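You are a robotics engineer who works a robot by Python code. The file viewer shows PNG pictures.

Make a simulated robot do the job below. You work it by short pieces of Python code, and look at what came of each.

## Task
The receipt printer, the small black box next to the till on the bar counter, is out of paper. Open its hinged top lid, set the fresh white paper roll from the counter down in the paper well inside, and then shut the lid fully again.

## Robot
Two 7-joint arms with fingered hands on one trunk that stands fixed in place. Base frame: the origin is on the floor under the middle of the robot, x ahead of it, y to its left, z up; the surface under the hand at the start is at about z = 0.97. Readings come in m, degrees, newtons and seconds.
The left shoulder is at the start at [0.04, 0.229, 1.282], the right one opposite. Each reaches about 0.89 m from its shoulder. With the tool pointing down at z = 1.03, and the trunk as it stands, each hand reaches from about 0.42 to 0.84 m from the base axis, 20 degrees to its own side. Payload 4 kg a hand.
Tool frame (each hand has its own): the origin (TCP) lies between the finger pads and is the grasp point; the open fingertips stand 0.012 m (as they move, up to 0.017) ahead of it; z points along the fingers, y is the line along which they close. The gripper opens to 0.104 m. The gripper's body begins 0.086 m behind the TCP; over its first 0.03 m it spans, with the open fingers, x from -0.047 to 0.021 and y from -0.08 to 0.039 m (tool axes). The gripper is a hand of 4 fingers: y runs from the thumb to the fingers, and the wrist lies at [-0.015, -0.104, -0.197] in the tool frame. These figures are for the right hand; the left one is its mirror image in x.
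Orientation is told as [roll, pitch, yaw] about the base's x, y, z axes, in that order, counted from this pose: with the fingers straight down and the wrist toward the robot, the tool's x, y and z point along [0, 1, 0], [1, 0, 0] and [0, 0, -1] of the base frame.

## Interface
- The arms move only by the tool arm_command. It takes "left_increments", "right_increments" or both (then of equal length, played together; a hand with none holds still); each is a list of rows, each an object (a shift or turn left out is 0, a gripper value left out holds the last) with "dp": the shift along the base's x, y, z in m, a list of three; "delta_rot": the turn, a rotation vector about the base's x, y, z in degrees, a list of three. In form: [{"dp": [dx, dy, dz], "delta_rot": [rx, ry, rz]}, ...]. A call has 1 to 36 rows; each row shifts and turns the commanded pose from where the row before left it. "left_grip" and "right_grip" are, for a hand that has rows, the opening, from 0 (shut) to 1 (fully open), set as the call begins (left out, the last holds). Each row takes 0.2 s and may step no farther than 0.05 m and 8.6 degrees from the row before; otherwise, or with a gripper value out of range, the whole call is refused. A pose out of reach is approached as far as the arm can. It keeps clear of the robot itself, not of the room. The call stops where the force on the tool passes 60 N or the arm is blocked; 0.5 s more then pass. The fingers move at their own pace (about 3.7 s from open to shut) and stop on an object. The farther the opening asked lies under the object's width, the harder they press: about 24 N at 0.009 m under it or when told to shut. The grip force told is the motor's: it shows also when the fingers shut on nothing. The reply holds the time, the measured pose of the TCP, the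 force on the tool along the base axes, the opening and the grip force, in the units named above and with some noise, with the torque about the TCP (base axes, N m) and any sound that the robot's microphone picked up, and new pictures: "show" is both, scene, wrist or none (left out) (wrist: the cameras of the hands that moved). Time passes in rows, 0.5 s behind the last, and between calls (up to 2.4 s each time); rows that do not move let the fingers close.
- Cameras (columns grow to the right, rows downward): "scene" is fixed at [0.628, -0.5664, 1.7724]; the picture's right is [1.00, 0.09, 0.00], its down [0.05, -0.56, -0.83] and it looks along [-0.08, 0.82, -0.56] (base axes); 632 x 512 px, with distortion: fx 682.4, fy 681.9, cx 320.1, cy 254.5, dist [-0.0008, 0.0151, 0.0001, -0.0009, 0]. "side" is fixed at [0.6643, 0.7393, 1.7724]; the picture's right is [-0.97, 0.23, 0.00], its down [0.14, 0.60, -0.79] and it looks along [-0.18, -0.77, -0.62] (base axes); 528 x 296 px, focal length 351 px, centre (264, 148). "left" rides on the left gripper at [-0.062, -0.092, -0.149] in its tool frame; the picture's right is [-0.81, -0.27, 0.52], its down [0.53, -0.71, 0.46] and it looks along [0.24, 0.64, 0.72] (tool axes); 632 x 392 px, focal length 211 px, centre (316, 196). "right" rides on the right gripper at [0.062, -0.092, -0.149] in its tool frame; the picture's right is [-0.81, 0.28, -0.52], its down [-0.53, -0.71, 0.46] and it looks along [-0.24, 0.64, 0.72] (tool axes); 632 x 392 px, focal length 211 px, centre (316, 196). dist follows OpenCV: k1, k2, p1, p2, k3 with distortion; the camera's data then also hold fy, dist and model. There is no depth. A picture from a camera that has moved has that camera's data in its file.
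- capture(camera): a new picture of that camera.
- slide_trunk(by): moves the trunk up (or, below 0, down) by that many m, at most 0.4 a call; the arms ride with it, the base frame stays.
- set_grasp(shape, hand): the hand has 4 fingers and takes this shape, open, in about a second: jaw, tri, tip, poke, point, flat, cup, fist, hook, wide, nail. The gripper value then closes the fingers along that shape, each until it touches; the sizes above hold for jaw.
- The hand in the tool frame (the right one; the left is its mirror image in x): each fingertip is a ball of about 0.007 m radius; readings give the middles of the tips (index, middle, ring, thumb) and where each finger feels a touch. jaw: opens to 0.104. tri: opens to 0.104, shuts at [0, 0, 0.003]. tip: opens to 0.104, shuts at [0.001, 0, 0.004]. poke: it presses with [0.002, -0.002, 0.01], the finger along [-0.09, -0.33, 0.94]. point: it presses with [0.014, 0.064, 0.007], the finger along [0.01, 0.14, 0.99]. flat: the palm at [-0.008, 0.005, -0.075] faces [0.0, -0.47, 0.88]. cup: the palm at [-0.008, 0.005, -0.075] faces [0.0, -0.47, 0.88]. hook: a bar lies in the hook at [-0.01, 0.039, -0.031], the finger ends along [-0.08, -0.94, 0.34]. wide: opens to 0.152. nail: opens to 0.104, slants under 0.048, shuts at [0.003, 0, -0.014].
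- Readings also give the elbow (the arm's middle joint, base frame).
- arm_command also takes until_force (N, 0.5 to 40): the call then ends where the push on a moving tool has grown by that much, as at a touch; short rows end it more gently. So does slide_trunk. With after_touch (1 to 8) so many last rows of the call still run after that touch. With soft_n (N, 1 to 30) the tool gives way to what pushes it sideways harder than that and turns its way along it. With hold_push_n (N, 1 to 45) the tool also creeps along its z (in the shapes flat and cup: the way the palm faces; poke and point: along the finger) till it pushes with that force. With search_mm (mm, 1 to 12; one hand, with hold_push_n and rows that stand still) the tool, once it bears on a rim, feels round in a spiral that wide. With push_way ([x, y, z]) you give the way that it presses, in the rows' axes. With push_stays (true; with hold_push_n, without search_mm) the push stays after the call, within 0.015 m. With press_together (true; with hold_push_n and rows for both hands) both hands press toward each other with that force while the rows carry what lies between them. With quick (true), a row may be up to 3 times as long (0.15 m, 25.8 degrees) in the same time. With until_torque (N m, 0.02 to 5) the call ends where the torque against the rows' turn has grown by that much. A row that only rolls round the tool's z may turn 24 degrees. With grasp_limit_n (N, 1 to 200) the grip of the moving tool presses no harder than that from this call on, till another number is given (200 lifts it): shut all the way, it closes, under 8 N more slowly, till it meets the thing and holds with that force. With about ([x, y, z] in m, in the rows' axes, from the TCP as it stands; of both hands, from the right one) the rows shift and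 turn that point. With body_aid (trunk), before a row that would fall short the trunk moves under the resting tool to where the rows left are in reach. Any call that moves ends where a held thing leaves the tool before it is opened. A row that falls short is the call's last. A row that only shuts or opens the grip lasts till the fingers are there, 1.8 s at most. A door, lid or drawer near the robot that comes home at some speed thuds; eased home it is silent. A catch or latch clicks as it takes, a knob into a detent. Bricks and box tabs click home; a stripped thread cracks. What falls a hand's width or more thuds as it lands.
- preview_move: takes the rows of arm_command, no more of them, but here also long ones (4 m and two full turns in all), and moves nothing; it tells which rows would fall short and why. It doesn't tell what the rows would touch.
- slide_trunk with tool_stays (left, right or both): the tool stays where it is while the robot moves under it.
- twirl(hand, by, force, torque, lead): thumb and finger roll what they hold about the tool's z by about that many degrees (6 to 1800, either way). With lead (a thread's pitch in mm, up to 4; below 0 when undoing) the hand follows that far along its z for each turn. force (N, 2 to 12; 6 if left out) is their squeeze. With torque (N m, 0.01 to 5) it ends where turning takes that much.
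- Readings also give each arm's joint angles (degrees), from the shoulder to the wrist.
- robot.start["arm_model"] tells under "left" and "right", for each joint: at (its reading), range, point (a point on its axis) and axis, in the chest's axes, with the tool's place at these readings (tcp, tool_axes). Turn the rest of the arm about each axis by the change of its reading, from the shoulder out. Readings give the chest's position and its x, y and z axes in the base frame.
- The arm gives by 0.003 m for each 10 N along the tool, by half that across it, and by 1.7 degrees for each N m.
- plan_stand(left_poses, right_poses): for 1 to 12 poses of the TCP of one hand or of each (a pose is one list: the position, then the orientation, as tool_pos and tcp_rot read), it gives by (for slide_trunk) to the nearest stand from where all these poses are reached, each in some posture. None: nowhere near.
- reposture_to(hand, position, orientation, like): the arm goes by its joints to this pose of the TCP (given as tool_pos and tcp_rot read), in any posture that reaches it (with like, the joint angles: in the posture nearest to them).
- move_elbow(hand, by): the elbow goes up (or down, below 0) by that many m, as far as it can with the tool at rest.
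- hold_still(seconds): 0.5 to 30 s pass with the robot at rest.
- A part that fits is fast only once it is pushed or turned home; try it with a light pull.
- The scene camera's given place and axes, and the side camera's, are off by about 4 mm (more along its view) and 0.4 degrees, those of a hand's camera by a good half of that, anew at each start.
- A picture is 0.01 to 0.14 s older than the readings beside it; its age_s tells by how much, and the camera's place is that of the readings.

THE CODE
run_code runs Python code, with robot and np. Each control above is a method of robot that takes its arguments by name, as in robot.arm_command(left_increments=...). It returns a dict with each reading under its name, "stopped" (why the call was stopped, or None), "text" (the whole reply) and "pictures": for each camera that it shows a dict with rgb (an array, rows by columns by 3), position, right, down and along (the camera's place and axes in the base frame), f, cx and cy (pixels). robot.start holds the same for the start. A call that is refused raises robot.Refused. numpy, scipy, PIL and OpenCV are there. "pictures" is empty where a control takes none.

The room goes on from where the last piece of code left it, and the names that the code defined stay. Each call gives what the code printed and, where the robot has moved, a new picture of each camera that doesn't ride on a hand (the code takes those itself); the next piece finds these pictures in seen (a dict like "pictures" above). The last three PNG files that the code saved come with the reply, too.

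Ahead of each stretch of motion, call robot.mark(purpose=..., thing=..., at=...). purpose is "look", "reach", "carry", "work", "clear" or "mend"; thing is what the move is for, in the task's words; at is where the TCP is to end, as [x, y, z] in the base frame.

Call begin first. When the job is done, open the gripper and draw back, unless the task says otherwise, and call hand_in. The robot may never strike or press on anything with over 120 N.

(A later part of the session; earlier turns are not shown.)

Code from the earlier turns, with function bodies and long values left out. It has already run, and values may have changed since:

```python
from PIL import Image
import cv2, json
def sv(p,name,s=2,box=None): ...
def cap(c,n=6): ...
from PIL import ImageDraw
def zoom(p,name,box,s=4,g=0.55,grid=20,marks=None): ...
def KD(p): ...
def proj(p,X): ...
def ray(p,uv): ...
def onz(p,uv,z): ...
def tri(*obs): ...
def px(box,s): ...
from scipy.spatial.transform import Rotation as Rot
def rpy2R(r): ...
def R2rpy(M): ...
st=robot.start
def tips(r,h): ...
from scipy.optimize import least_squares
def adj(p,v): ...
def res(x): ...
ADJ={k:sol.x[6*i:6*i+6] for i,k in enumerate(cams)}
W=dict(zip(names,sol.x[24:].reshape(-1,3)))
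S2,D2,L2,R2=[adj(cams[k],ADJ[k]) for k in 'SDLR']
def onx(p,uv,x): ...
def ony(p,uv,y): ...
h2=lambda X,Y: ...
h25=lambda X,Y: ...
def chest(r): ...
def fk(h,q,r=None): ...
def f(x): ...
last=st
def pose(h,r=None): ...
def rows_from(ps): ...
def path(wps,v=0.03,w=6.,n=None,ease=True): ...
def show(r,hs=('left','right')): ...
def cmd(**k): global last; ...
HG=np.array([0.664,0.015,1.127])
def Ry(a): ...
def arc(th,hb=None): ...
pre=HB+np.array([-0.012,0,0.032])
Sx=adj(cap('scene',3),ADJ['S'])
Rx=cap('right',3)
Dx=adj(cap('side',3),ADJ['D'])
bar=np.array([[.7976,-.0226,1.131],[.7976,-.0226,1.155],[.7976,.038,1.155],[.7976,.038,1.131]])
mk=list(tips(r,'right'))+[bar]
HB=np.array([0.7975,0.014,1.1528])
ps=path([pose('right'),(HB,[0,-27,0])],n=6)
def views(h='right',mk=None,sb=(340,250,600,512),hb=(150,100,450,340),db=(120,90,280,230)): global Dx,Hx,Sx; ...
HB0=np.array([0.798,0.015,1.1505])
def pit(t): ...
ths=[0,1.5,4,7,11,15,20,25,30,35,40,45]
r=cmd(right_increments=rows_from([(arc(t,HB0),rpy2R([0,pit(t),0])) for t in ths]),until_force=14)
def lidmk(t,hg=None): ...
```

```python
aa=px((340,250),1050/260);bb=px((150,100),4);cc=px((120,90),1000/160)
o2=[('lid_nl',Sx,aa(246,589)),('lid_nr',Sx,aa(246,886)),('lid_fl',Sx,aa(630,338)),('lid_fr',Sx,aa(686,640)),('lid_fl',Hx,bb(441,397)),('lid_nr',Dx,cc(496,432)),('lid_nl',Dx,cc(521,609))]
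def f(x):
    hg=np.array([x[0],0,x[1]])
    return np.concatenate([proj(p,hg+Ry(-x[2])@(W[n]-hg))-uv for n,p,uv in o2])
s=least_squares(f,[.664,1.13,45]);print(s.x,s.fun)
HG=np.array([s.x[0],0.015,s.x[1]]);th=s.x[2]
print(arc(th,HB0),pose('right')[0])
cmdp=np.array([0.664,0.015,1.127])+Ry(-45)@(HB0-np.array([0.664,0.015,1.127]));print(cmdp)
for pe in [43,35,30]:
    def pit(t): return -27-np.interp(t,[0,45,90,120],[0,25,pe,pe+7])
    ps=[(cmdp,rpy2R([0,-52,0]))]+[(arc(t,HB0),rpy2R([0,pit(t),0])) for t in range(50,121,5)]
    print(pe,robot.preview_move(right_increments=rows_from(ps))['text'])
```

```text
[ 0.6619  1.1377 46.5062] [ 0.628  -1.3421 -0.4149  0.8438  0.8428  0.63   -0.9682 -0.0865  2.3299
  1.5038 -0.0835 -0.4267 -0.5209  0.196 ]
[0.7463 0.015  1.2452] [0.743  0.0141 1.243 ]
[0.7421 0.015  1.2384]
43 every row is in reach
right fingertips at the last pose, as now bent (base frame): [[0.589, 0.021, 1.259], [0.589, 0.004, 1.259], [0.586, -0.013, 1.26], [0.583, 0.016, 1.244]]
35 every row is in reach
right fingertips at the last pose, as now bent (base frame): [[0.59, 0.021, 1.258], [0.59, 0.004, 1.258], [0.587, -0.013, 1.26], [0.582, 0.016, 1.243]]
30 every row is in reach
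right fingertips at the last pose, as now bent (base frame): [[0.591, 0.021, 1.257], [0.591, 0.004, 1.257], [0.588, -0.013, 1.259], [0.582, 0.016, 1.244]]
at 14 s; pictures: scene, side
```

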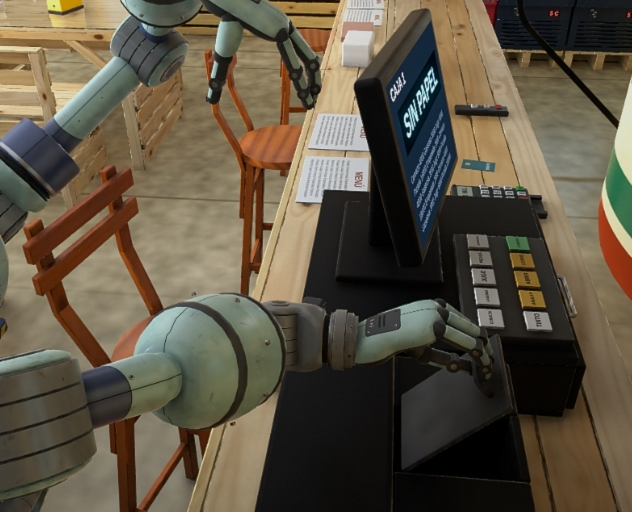

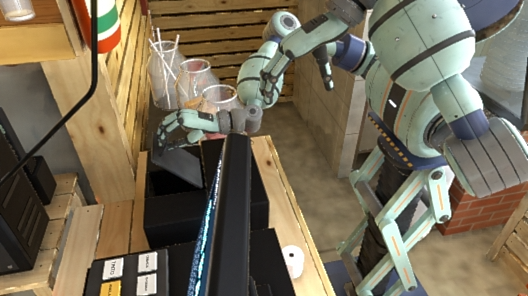

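```python
HG=np.array([0.662,0.015,1.1365])
def pit(t): return -27-np.interp(t,[0,46,90,120],[0,25,43,50])
ps=[(cmdp,rpy2R([0,-52,0]))]+[(arc(t,HB0),rpy2R([0,pit(t),0])) for t in [49,53,58,63,68,73,78,83,88]]
r=cmd(right_increments=rows_from(ps),until_force=12)
print(ps[-1][0])
views(mk=lidmk(88),sb=(240,230,560,512))
```

```text
time_s: 18.5
right_tool_pos: [0.6535, 0.0156, 1.2726]
right_tcp_rot: [-0.6, -69.4, 0.4]
right_force: [1.7, -1.0, -8.6]
right_wrist_torque: [-0.07, -0.03, 0.0]
right_finger_gap: 0.0046
right_finger_force: 16.3
right_shape: jaw
right_fingertips: [[0.0056, 0.0069, 0.0019], [-0.0112, 0.0076, 0.0029], [-0.0279, 0.0087, 0.0], [0.0001, -0.009, 0.0028]]
right_touch: [[0.0054, 0.0014, 0.0003], [-0.0107, 0.0018, 0.0003], [-0.0293, 0.0029, -0.0001], [0.0001, -0.0045, -0.0012]]
right_joint angles: [130.2, -3.3, -141.0, 107.5, -163.2, 91.1, -35.8]
right_elbow: [0.3171, -0.1877, 1.4849]
right joints allow a turn about the tool's z of: [290.0, 0.0]
trunk travel left (down, up): [-0.487, 0.02]
chest position: [0.0191, 0.0004, 1.2809]
chest axes: [[0.9999, 0.0, -0.0148], [0.0, 1.0, -0.0001], [0.0148, 0.0001, 0.9999]]
[0.6528 0.015  1.2729]
at 18 s; pictures: scene, side, a.png, b.png, c.png
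```

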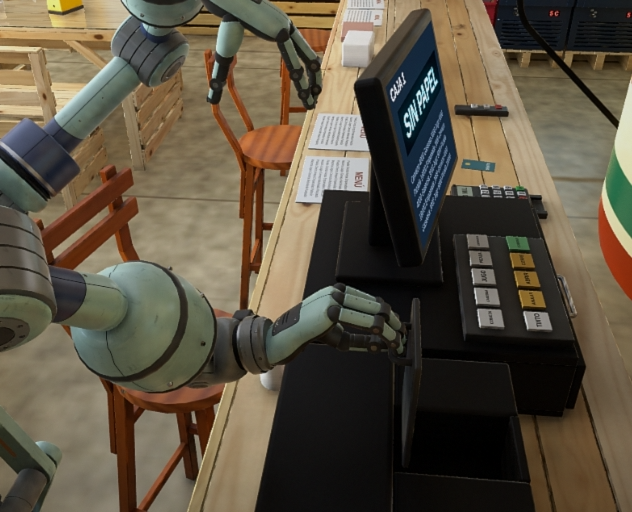

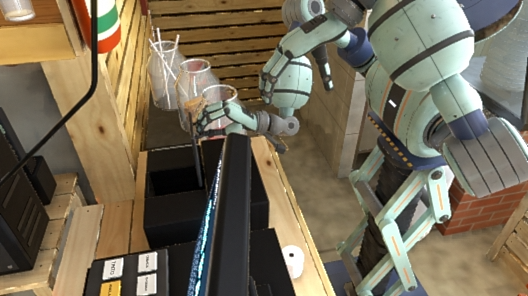

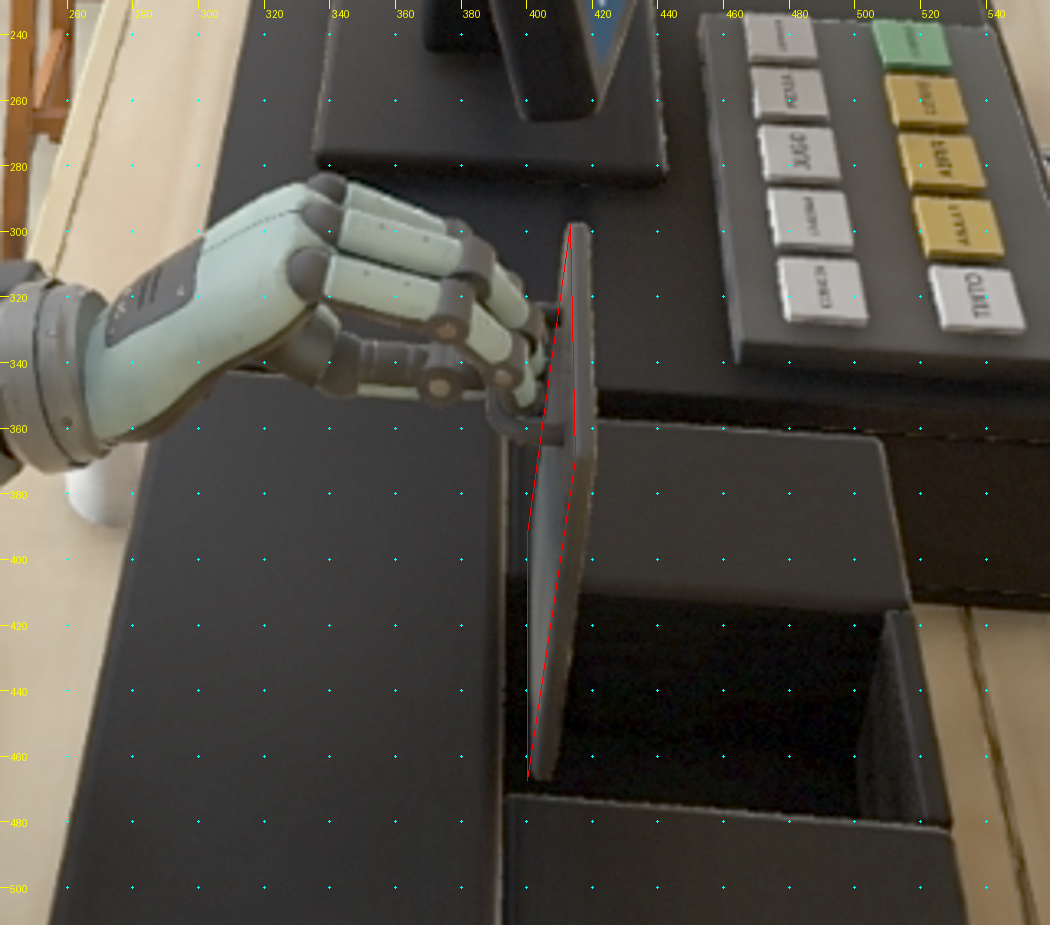

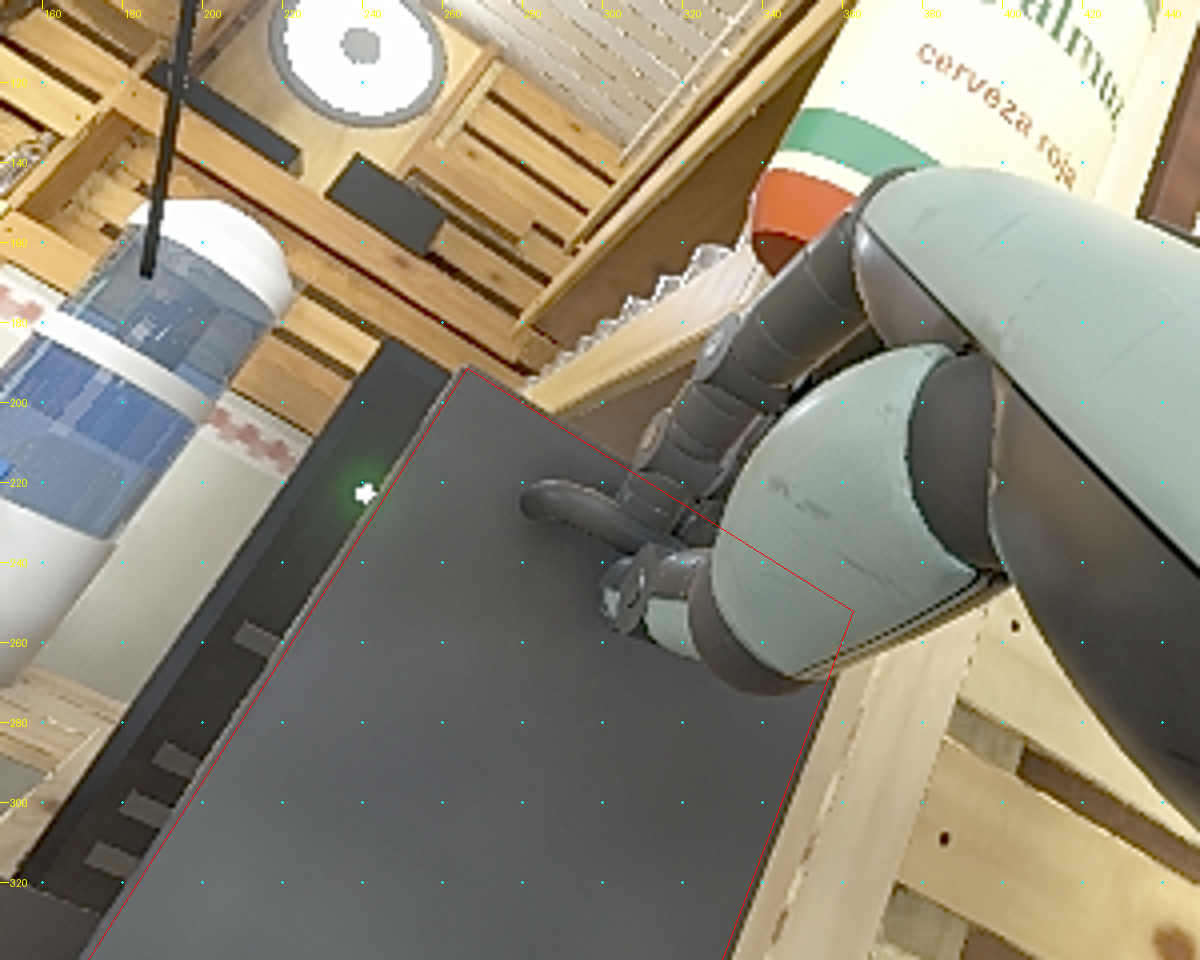

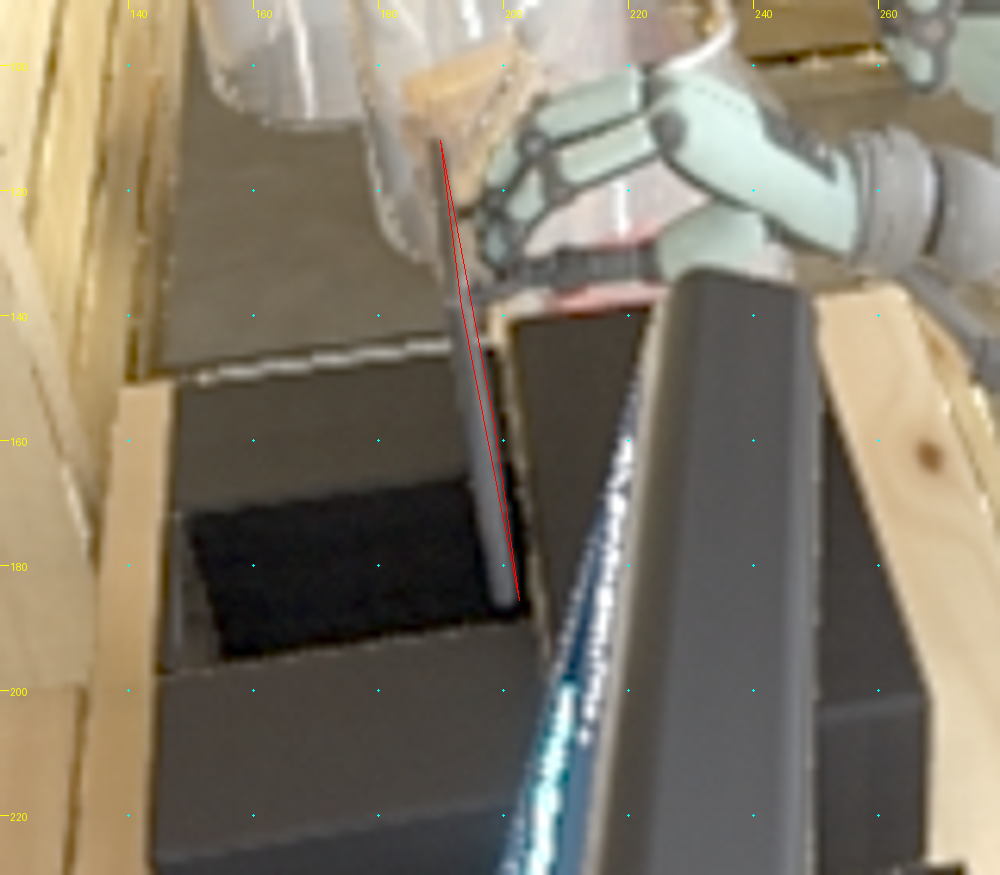

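```python
cmdp,cmdR=ps[-1]
HB1=HB0-np.array([0.003,0,0])
def pit(t): return -np.interp(t,[88,120],[69.2,75])
ps=[(cmdp,cmdR)]+[(arc(t,HB1),rpy2R([0,pit(t),0])) for t in np.arange(90,116.1,2)]
pv=robot.preview_move(right_increments=rows_from(ps))['text'];print(pv)
if pv.startswith('every'):
    r=cmd(right_increments=rows_from(ps),until_force=4)
def lidang(p,hb=HB0):
    d=p-HG;e=hb-HG;return np.degrees(np.arctan2(d[2],d[0])-np.arctan2(e[2],e[0]))
th=lidang(pose('right')[0]);print(th)
views(mk=lidmk(th),sb=(200,230,560,512))
Sw=adj(cap('scene',30),ADJ['S']);q=dict(Sw);q['rgb']=cv2.GaussianBlur(Sw['rgb'],(0,0),0.7)*14
zoom(q,'c.png',(380,390,550,500),s=7,g=0.8,grid=10)
```

```text
every row is in reach
right fingertips at the last pose, as now bent (base frame): [[0.595, 0.021, 1.257], [0.595, 0.004, 1.257], [0.593, -0.013, 1.258], [0.591, 0.015, 1.241]]
time_s: 20.5
right_tool_pos: [0.6295, 0.0157, 1.2656]
right_tcp_rot: [-1.4, -71.6, 1.2]
right_force: [2.0, 2.4, -5.3]
right_wrist_torque: [-0.14, -0.06, 0.05]
right_finger_gap: 0.0047
right_finger_force: 16.5
right_shape: jaw
right_fingertips: [[0.0056, 0.0069, 0.0019], [-0.0112, 0.0076, 0.0029], [-0.0273, 0.0085, 0.0009], [0.0001, -0.0072, 0.0024]]
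right_touch: [[0.0058, 0.0025, -0.0016], [-0.0094, 0.0032, -0.0002], [-0.03, 0.0056, 0.0033], [0.0008, -0.0047, -0.0023]]
right_joint angles: [129.9, -4.4, -141.2, 111.7, -164.0, 97.7, -34.3]
right_elbow: [0.3179, -0.182, 1.4813]
right joints allow a turn about the tool's z of: [290.0, 0.0]
trunk travel left (down, up): [-0.487, 0.02]
chest position: [0.0189, 0.0008, 1.2809]
chest axes: [[0.9999, 0.0, -0.0146], [0.0, 1.0, -0.0005], [0.0146, 0.0005, 0.9999]]
stopped in row 7 (right hand): the force on the tool changed by as much as was asked; the commanded pose now lies on the row's line, as far along as the tool got
98.25279539644671
at 21 s; pictures: scene, side, a.png, b.png, c.png
```

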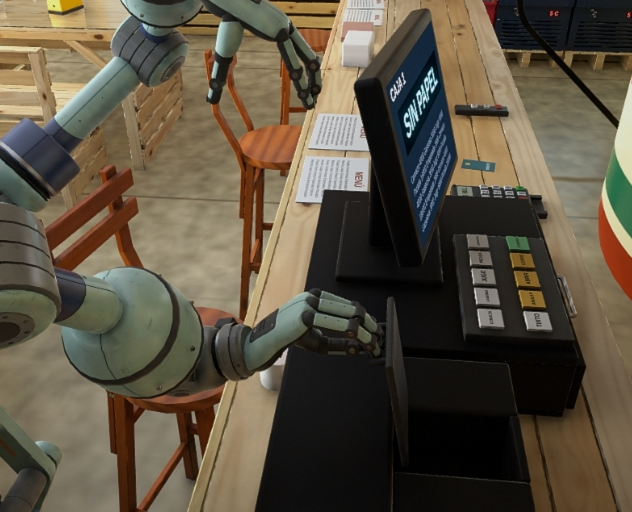

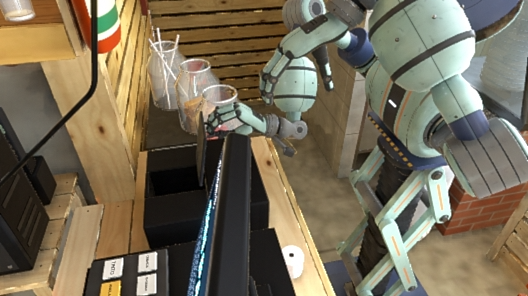

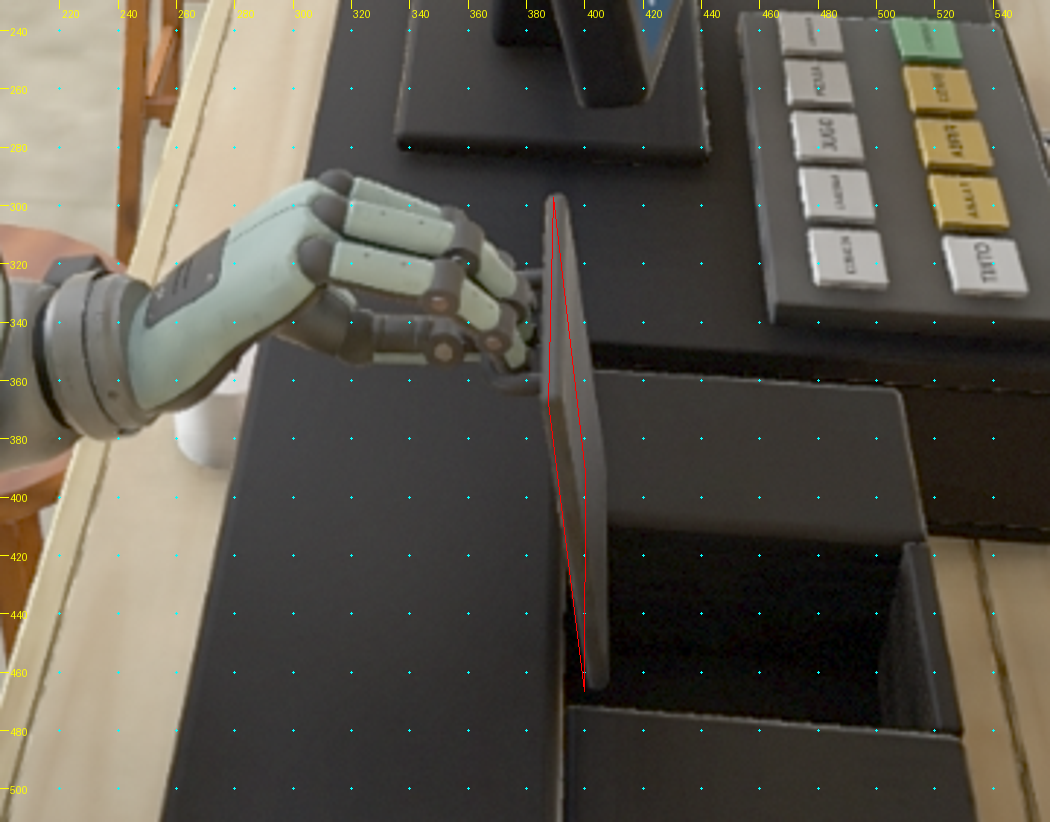

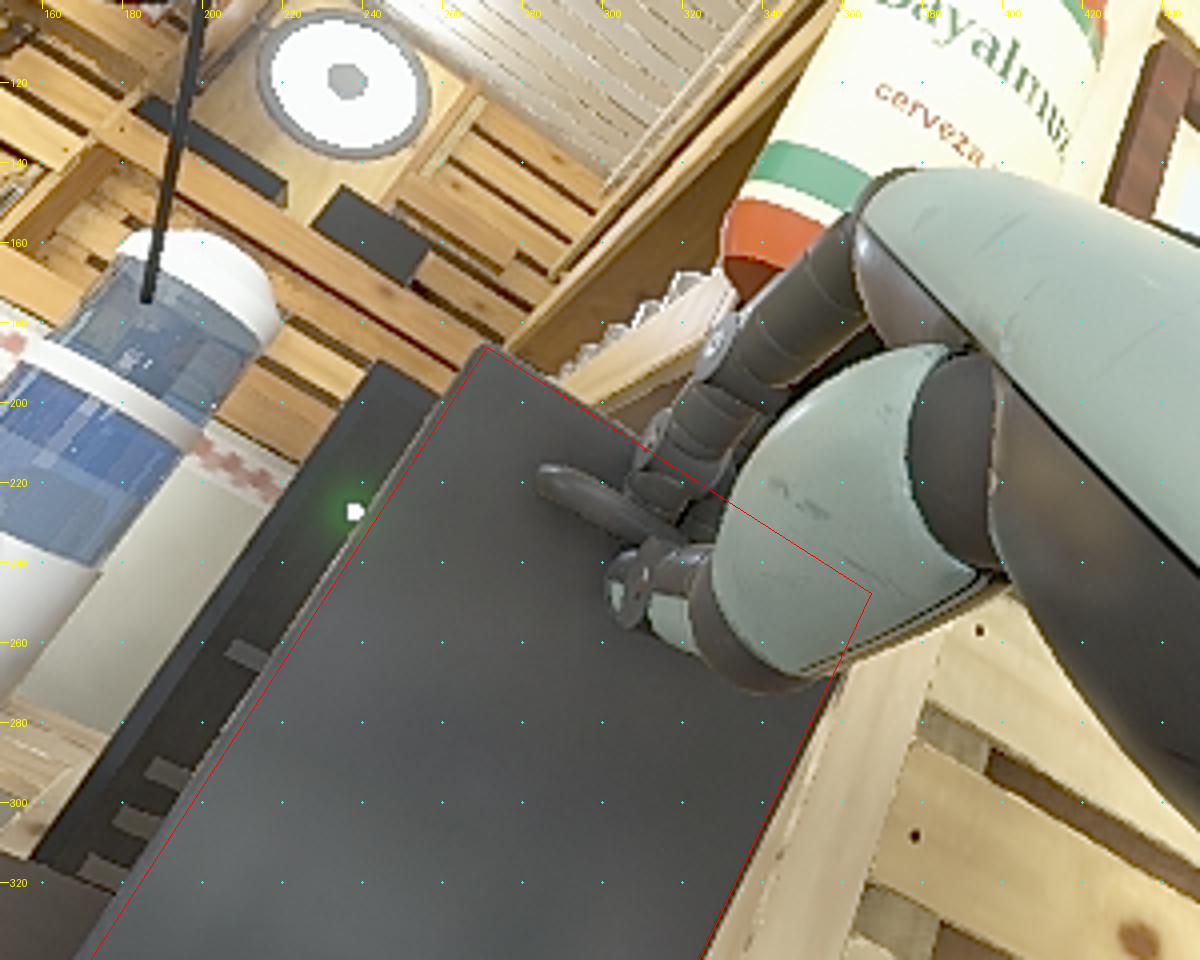

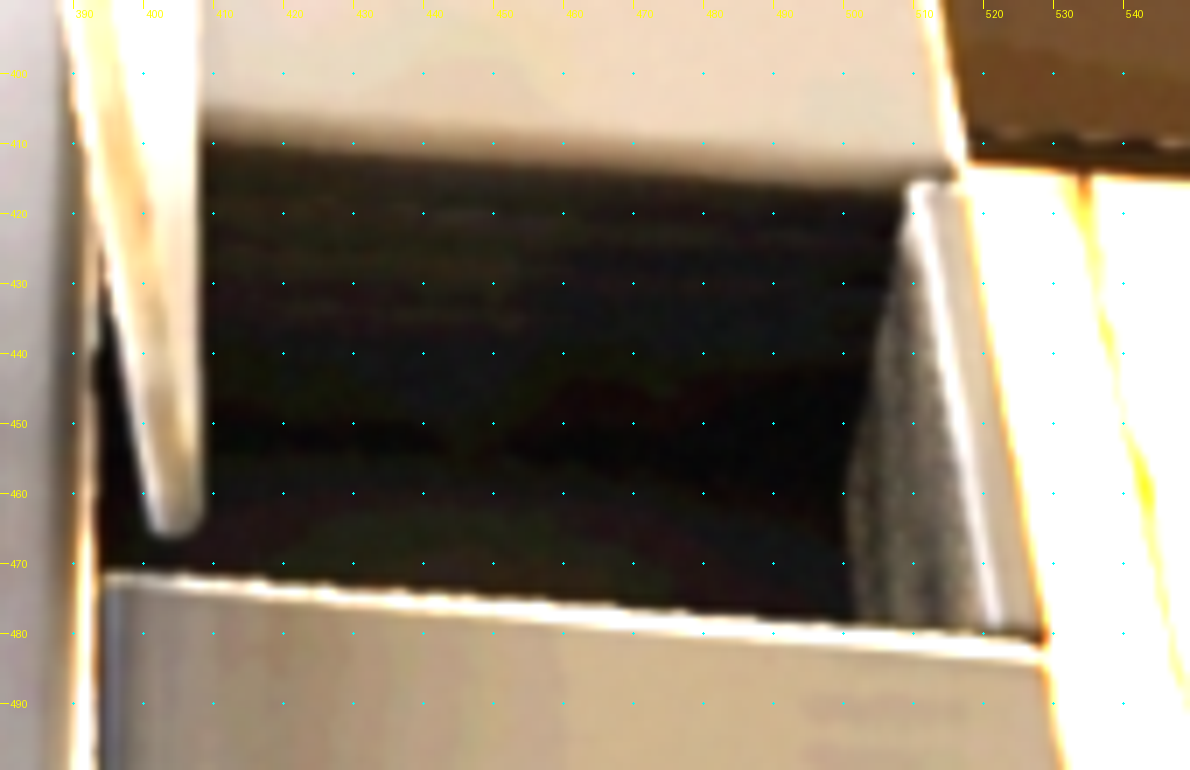

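```python
for n,uv in dict(near_right=(396,471.5),far_right=(528,480.5),left_a=(410,408.5),left_b=(505,415),wall_in_l=(509.5,416),wall_in_r=(520.5,478)).items(): print(n,onz(Sw,uv,1.12))
print('side',onz(Dx,cc(165,668),1.12),onz(Dx,cc(520,620),1.12),onz(Dx,cc(190,510),1.12),onz(Dx,cc(460,478),1.12))
print('floor',[ony(Sw,(500.5,458),y) for y in (.052,.056,.06)],ony(Sw,(430,452),.056))
aa=px((200,230),1050/360)
o2=[('lid_fl',Sx,aa(548,195)),('lid_fr',Sx,aa(540,395)),('lid_fl',Hx,bb(478,340)),('lid_nr',Sx,aa(588,688))]
def f(x): return np.concatenate([proj(p,HG+Ry(-x[0])@(W[n]-HG))-uv for n,p,uv in o2])
s=least_squares(f,[98]);print(s.x,s.fun)
# arm model check with the tilt fix
for h in ['left','right']:
    for rr in (st,last):
        p,M,pts=fk(h,rr[h+'_joint angles'],rr);print(h,np.array(rr[h+'_tool_pos'])-p,np.array(rr[h+'_elbow'])-pts[3],np.degrees(Rot.from_matrix(rpy2R(rr[h+'_tcp_rot'])@M.T).as_rotvec()))
Dw=adj(cap('side',30),ADJ['D']);q=dict(Dw);q['rgb']=Dw['rgb']*10
zoom(q,'c.png',(135,150,215,210),s=12,g=0.8,grid=10)
zoom(Dw,'a.png',(180,0,400,200),s=5,g=0.8,grid=10)
Lw=cap('left',8);zoom(Lw,'b.png',(330,80,600,340),s=4,g=0.6)
```

```text
near_right [ 0.6638 -0.0417  1.12  ]
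far_right [ 0.8146 -0.0397  1.12  ]
left_a [0.681  0.0584 1.12  ]
left_b [0.8008 0.0588 1.12  ]
wall_in_l [0.8062 0.0577 1.12  ]
wall_in_r [ 0.8065 -0.037   1.12  ]
side [0.8133 0.0556 1.12  ] [0.6683 0.0604 1.12  ] [ 0.8053 -0.0427  1.12  ] [ 0.6862 -0.0376  1.12  ]
floor [array([0.8049, 0.052 , 1.0463]), array([0.806 , 0.056 , 1.0415]), array([0.8072, 0.06  , 1.0368])] [0.7131 0.056  1.0428]
[99.0931] [-0.1084  0.9566  0.5872  3.2495  3.7804  1.6915 -1.7755  1.9025]
left [ 0.0187 -0.0013 -0.0081] [-0.0007 -0.001  -0.0009] [0.0547 0.7832 0.002 ]
left [ 0.0192 -0.0002 -0.0074] [ 0.0002 -0.0001  0.0013] [ 0.0411  0.7901 -0.0627]
right [ 0.0176 -0.0004 -0.0069] [-0.0013  0.0002 -0.0034] [0.0407 0.8691 0.0073]
right [ 0.0175 -0.0001 -0.0085] [-0.0015  0.0006 -0.0009] [ 0.0223  0.8345 -0.0895]
at 21 s; pictures: c.png, a.png, b.png
```

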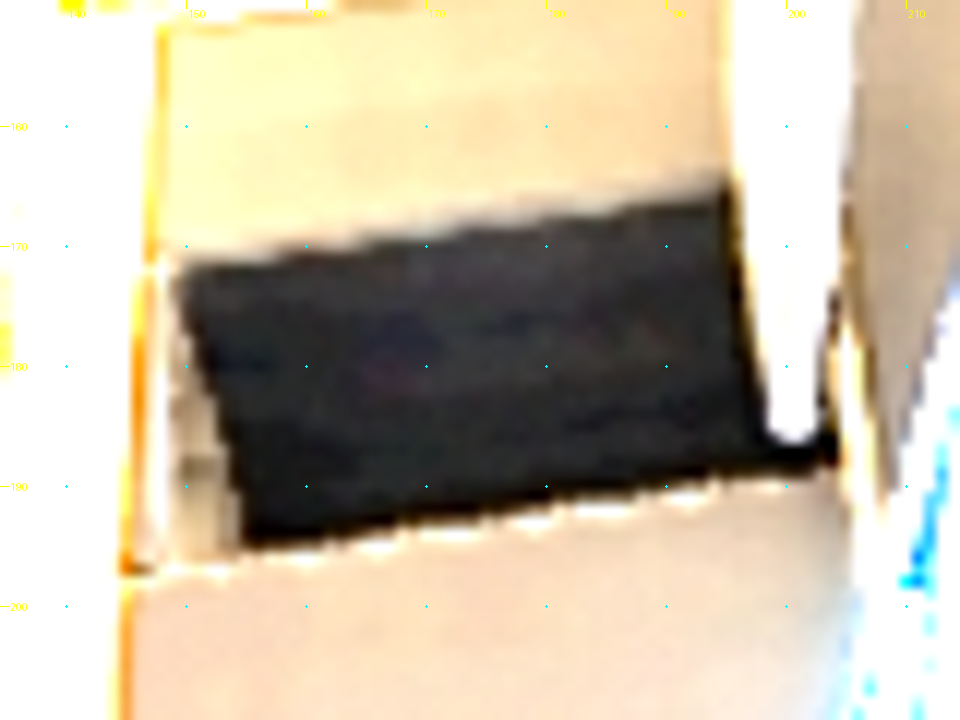

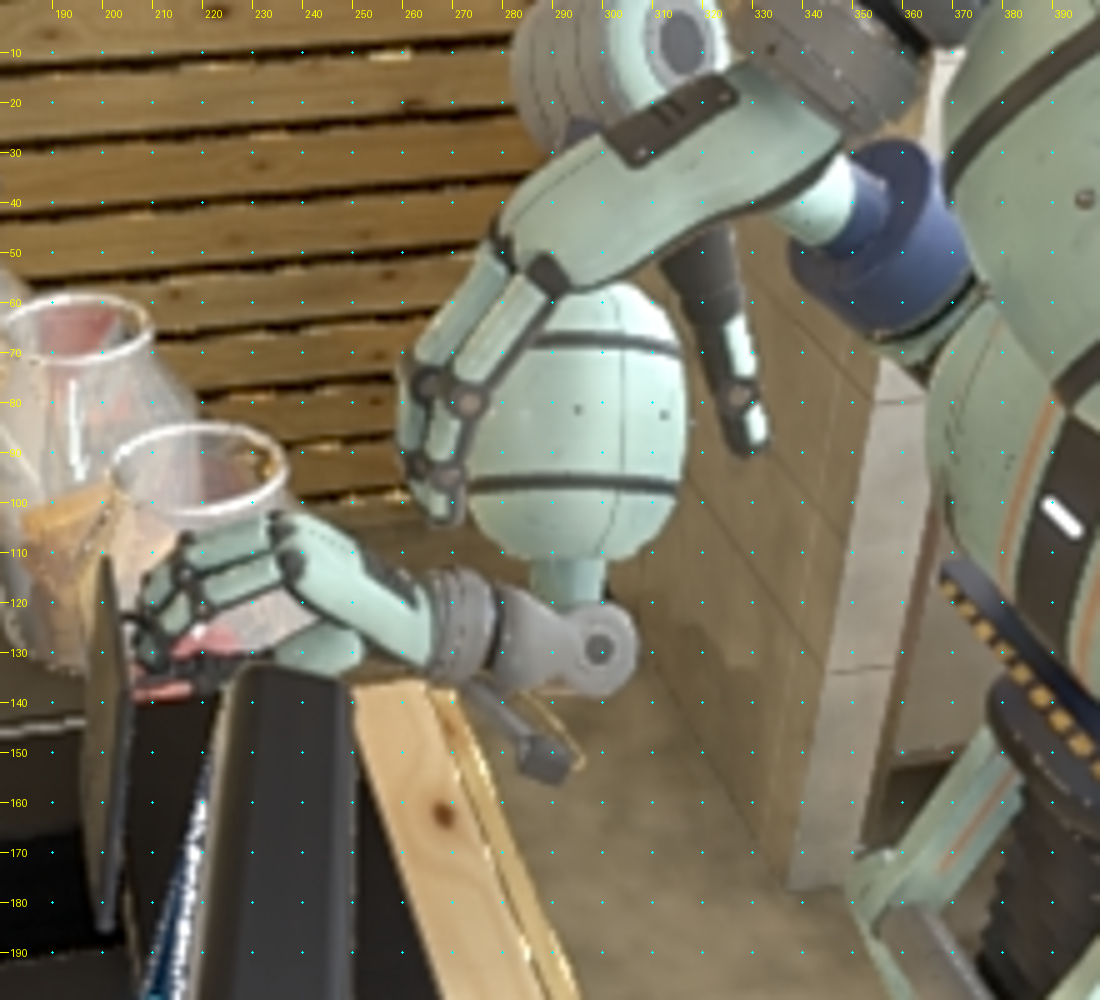

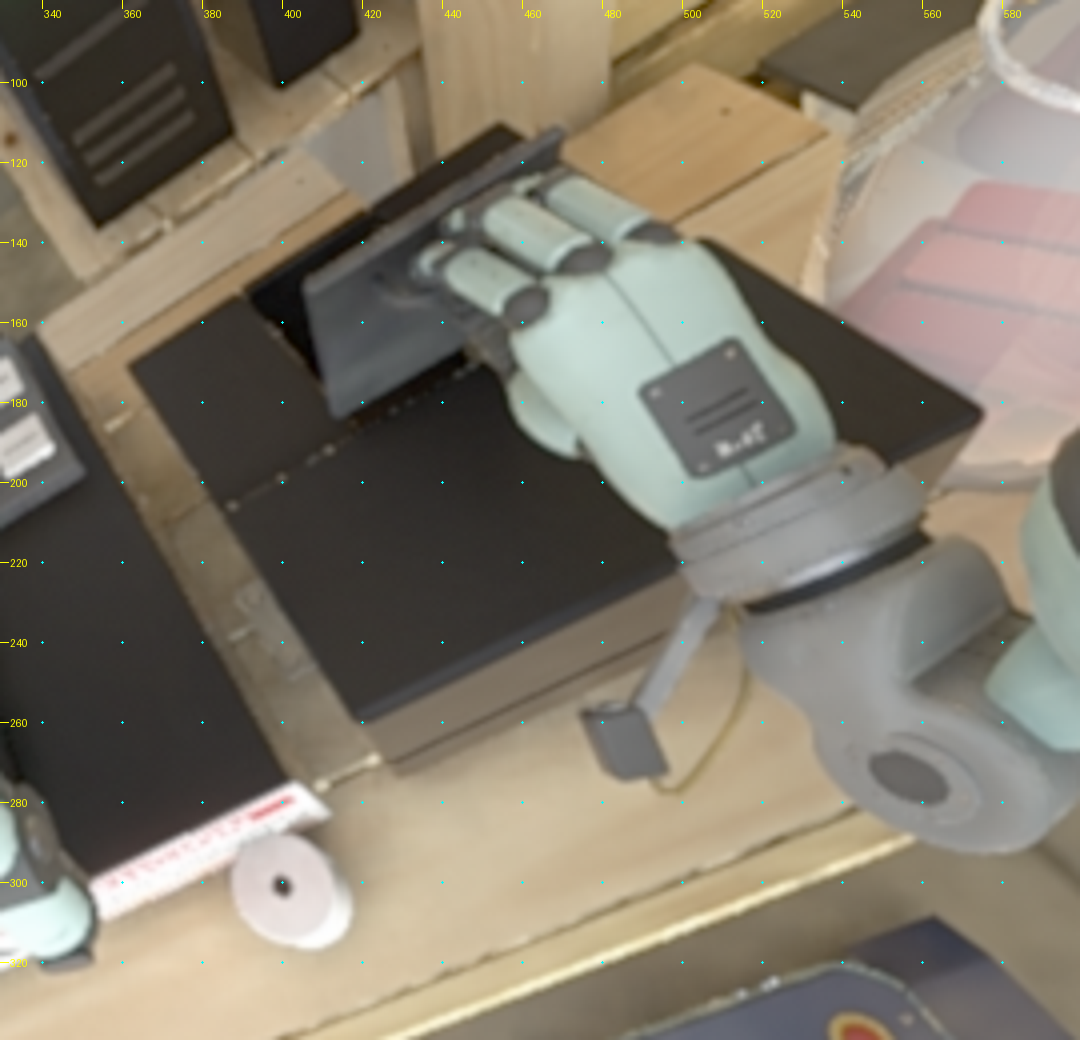

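```python
LEAN=Ry(0.81)
def fk2(h,q,dz=0.):
    p,M,pts=fk(h,q,st);o=np.array([0,0,dz]);return LEAN@(p+o),LEAN@M,(pts+o)@LEAN.T
pT,MT=pose('right')
dd=px((180,0),5);ll=px((330,80),4)
Lw2=adj(Lw,ADJ['L'])
def tl(*o):
    X,e=tri(*o);return (MT.T@(X-pT)).round(3),e
print('camera',tl((Dw,dd(545,758)),(Lw2,ll(625,742))))
print('j6 cap',tl((Dw,dd(598,649)),(Lw2,ll(910,778))))
print('idx knuckle',tl((Dw,dd(290,563)),(Lw2,ll(528,305)),(Sx,aa(338,182))))
print('mid knuckle',tl((Dw,dd(285,536)),(Lw2,ll(585,260)),(Sx,aa(329,210))))
print('ring knuckle',tl((Dw,dd(280,519)),(Lw2,ll(655,235)),(Sx,aa(316,260))))
print('label',tl((Lw2,ll(716,408)),(Sx,aa(187,277))))
print('cable',tl((Dw,dd(584,764)),(Lw2,ll(676,790))))
def seg(a,b,ra,rb=None,n=None):
    a=np.array(a,float);b=np.array(b,float);rb=ra if rb is None else rb
    n=n or max(2,int(np.linalg.norm(b-a)/(0.7*min(ra,rb)))+1)
    return [np.r_[a+(b-a)*t,ra+(rb-ra)*t] for t in np.linspace(0,1,n)]
def rect(p,pT,MT,x,name):
    ys=np.arange(-.16,.1,.0003);zs=np.arange(-.25,.03,.0003)
    Y,Z=np.meshgrid(ys,zs);X=pT+np.stack([np.full_like(Y,x),Y,Z],-1)@MT.T
    d=X-p['position'];cz=d@p['along']
    u=p['f']*(d@p['right'])/cz+p['cx'];v=p['f']*(d@p['down'])/cz+p['cy']
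    im=cv2.remap((np.clip(p['rgb']/255,0,1)**.6*255).astype(np.uint8),u.astype('f4'),v.astype('f4'),cv2.INTER_CUBIC)
    im=Image.fromarray(im);dr=ImageDraw.Draw(im)
    for y in np.arange(-.16,.1,.02):
        dr.text(((y+.16)/.0003,0),'%d'%round(y*1000),fill='yellow')
        for z in np.arange(-.24,.03,.02):
            U,V=(y+.16)/.0003,(z+.25)/.0003;dr.ellipse([U-1,V-1,U+1,V+1],fill='red');dr.text((0,V),'%d'%round(z*1000),fill='yellow')
    im.save(name)
p0,M0=pose('right',st);rect(S2,p0,M0,-0.015,'a.png')
p0,M0=pose('left',st);rect(S2,p0,M0,0.0,'b.png');rect(D2,p0,M0,0.025,'c.png')
```

```text
camera (array([ 0.063, -0.101, -0.163]), [0.0002, 0.0002])
j6 cap (array([ 0.014, -0.089, -0.212]), [0.0002, 0.0002])
idx knuckle (array([ 0.011,  0.032, -0.082]), [0.001, 0.0013, 0.002])
mid knuckle (array([-0.01 ,  0.035, -0.084]), [0.002, 0.0013, 0.0013])
ring knuckle (array([-0.033,  0.03 , -0.084]), [0.0011, 0.0004, 0.001])
label (array([-0.014, -0.012, -0.123]), [0.0007, 0.0007])
cable (array([ 0.06 , -0.117, -0.18 ]), [0.0018, 0.0018])
at 21 s; pictures: a.png, b.png, c.png
```

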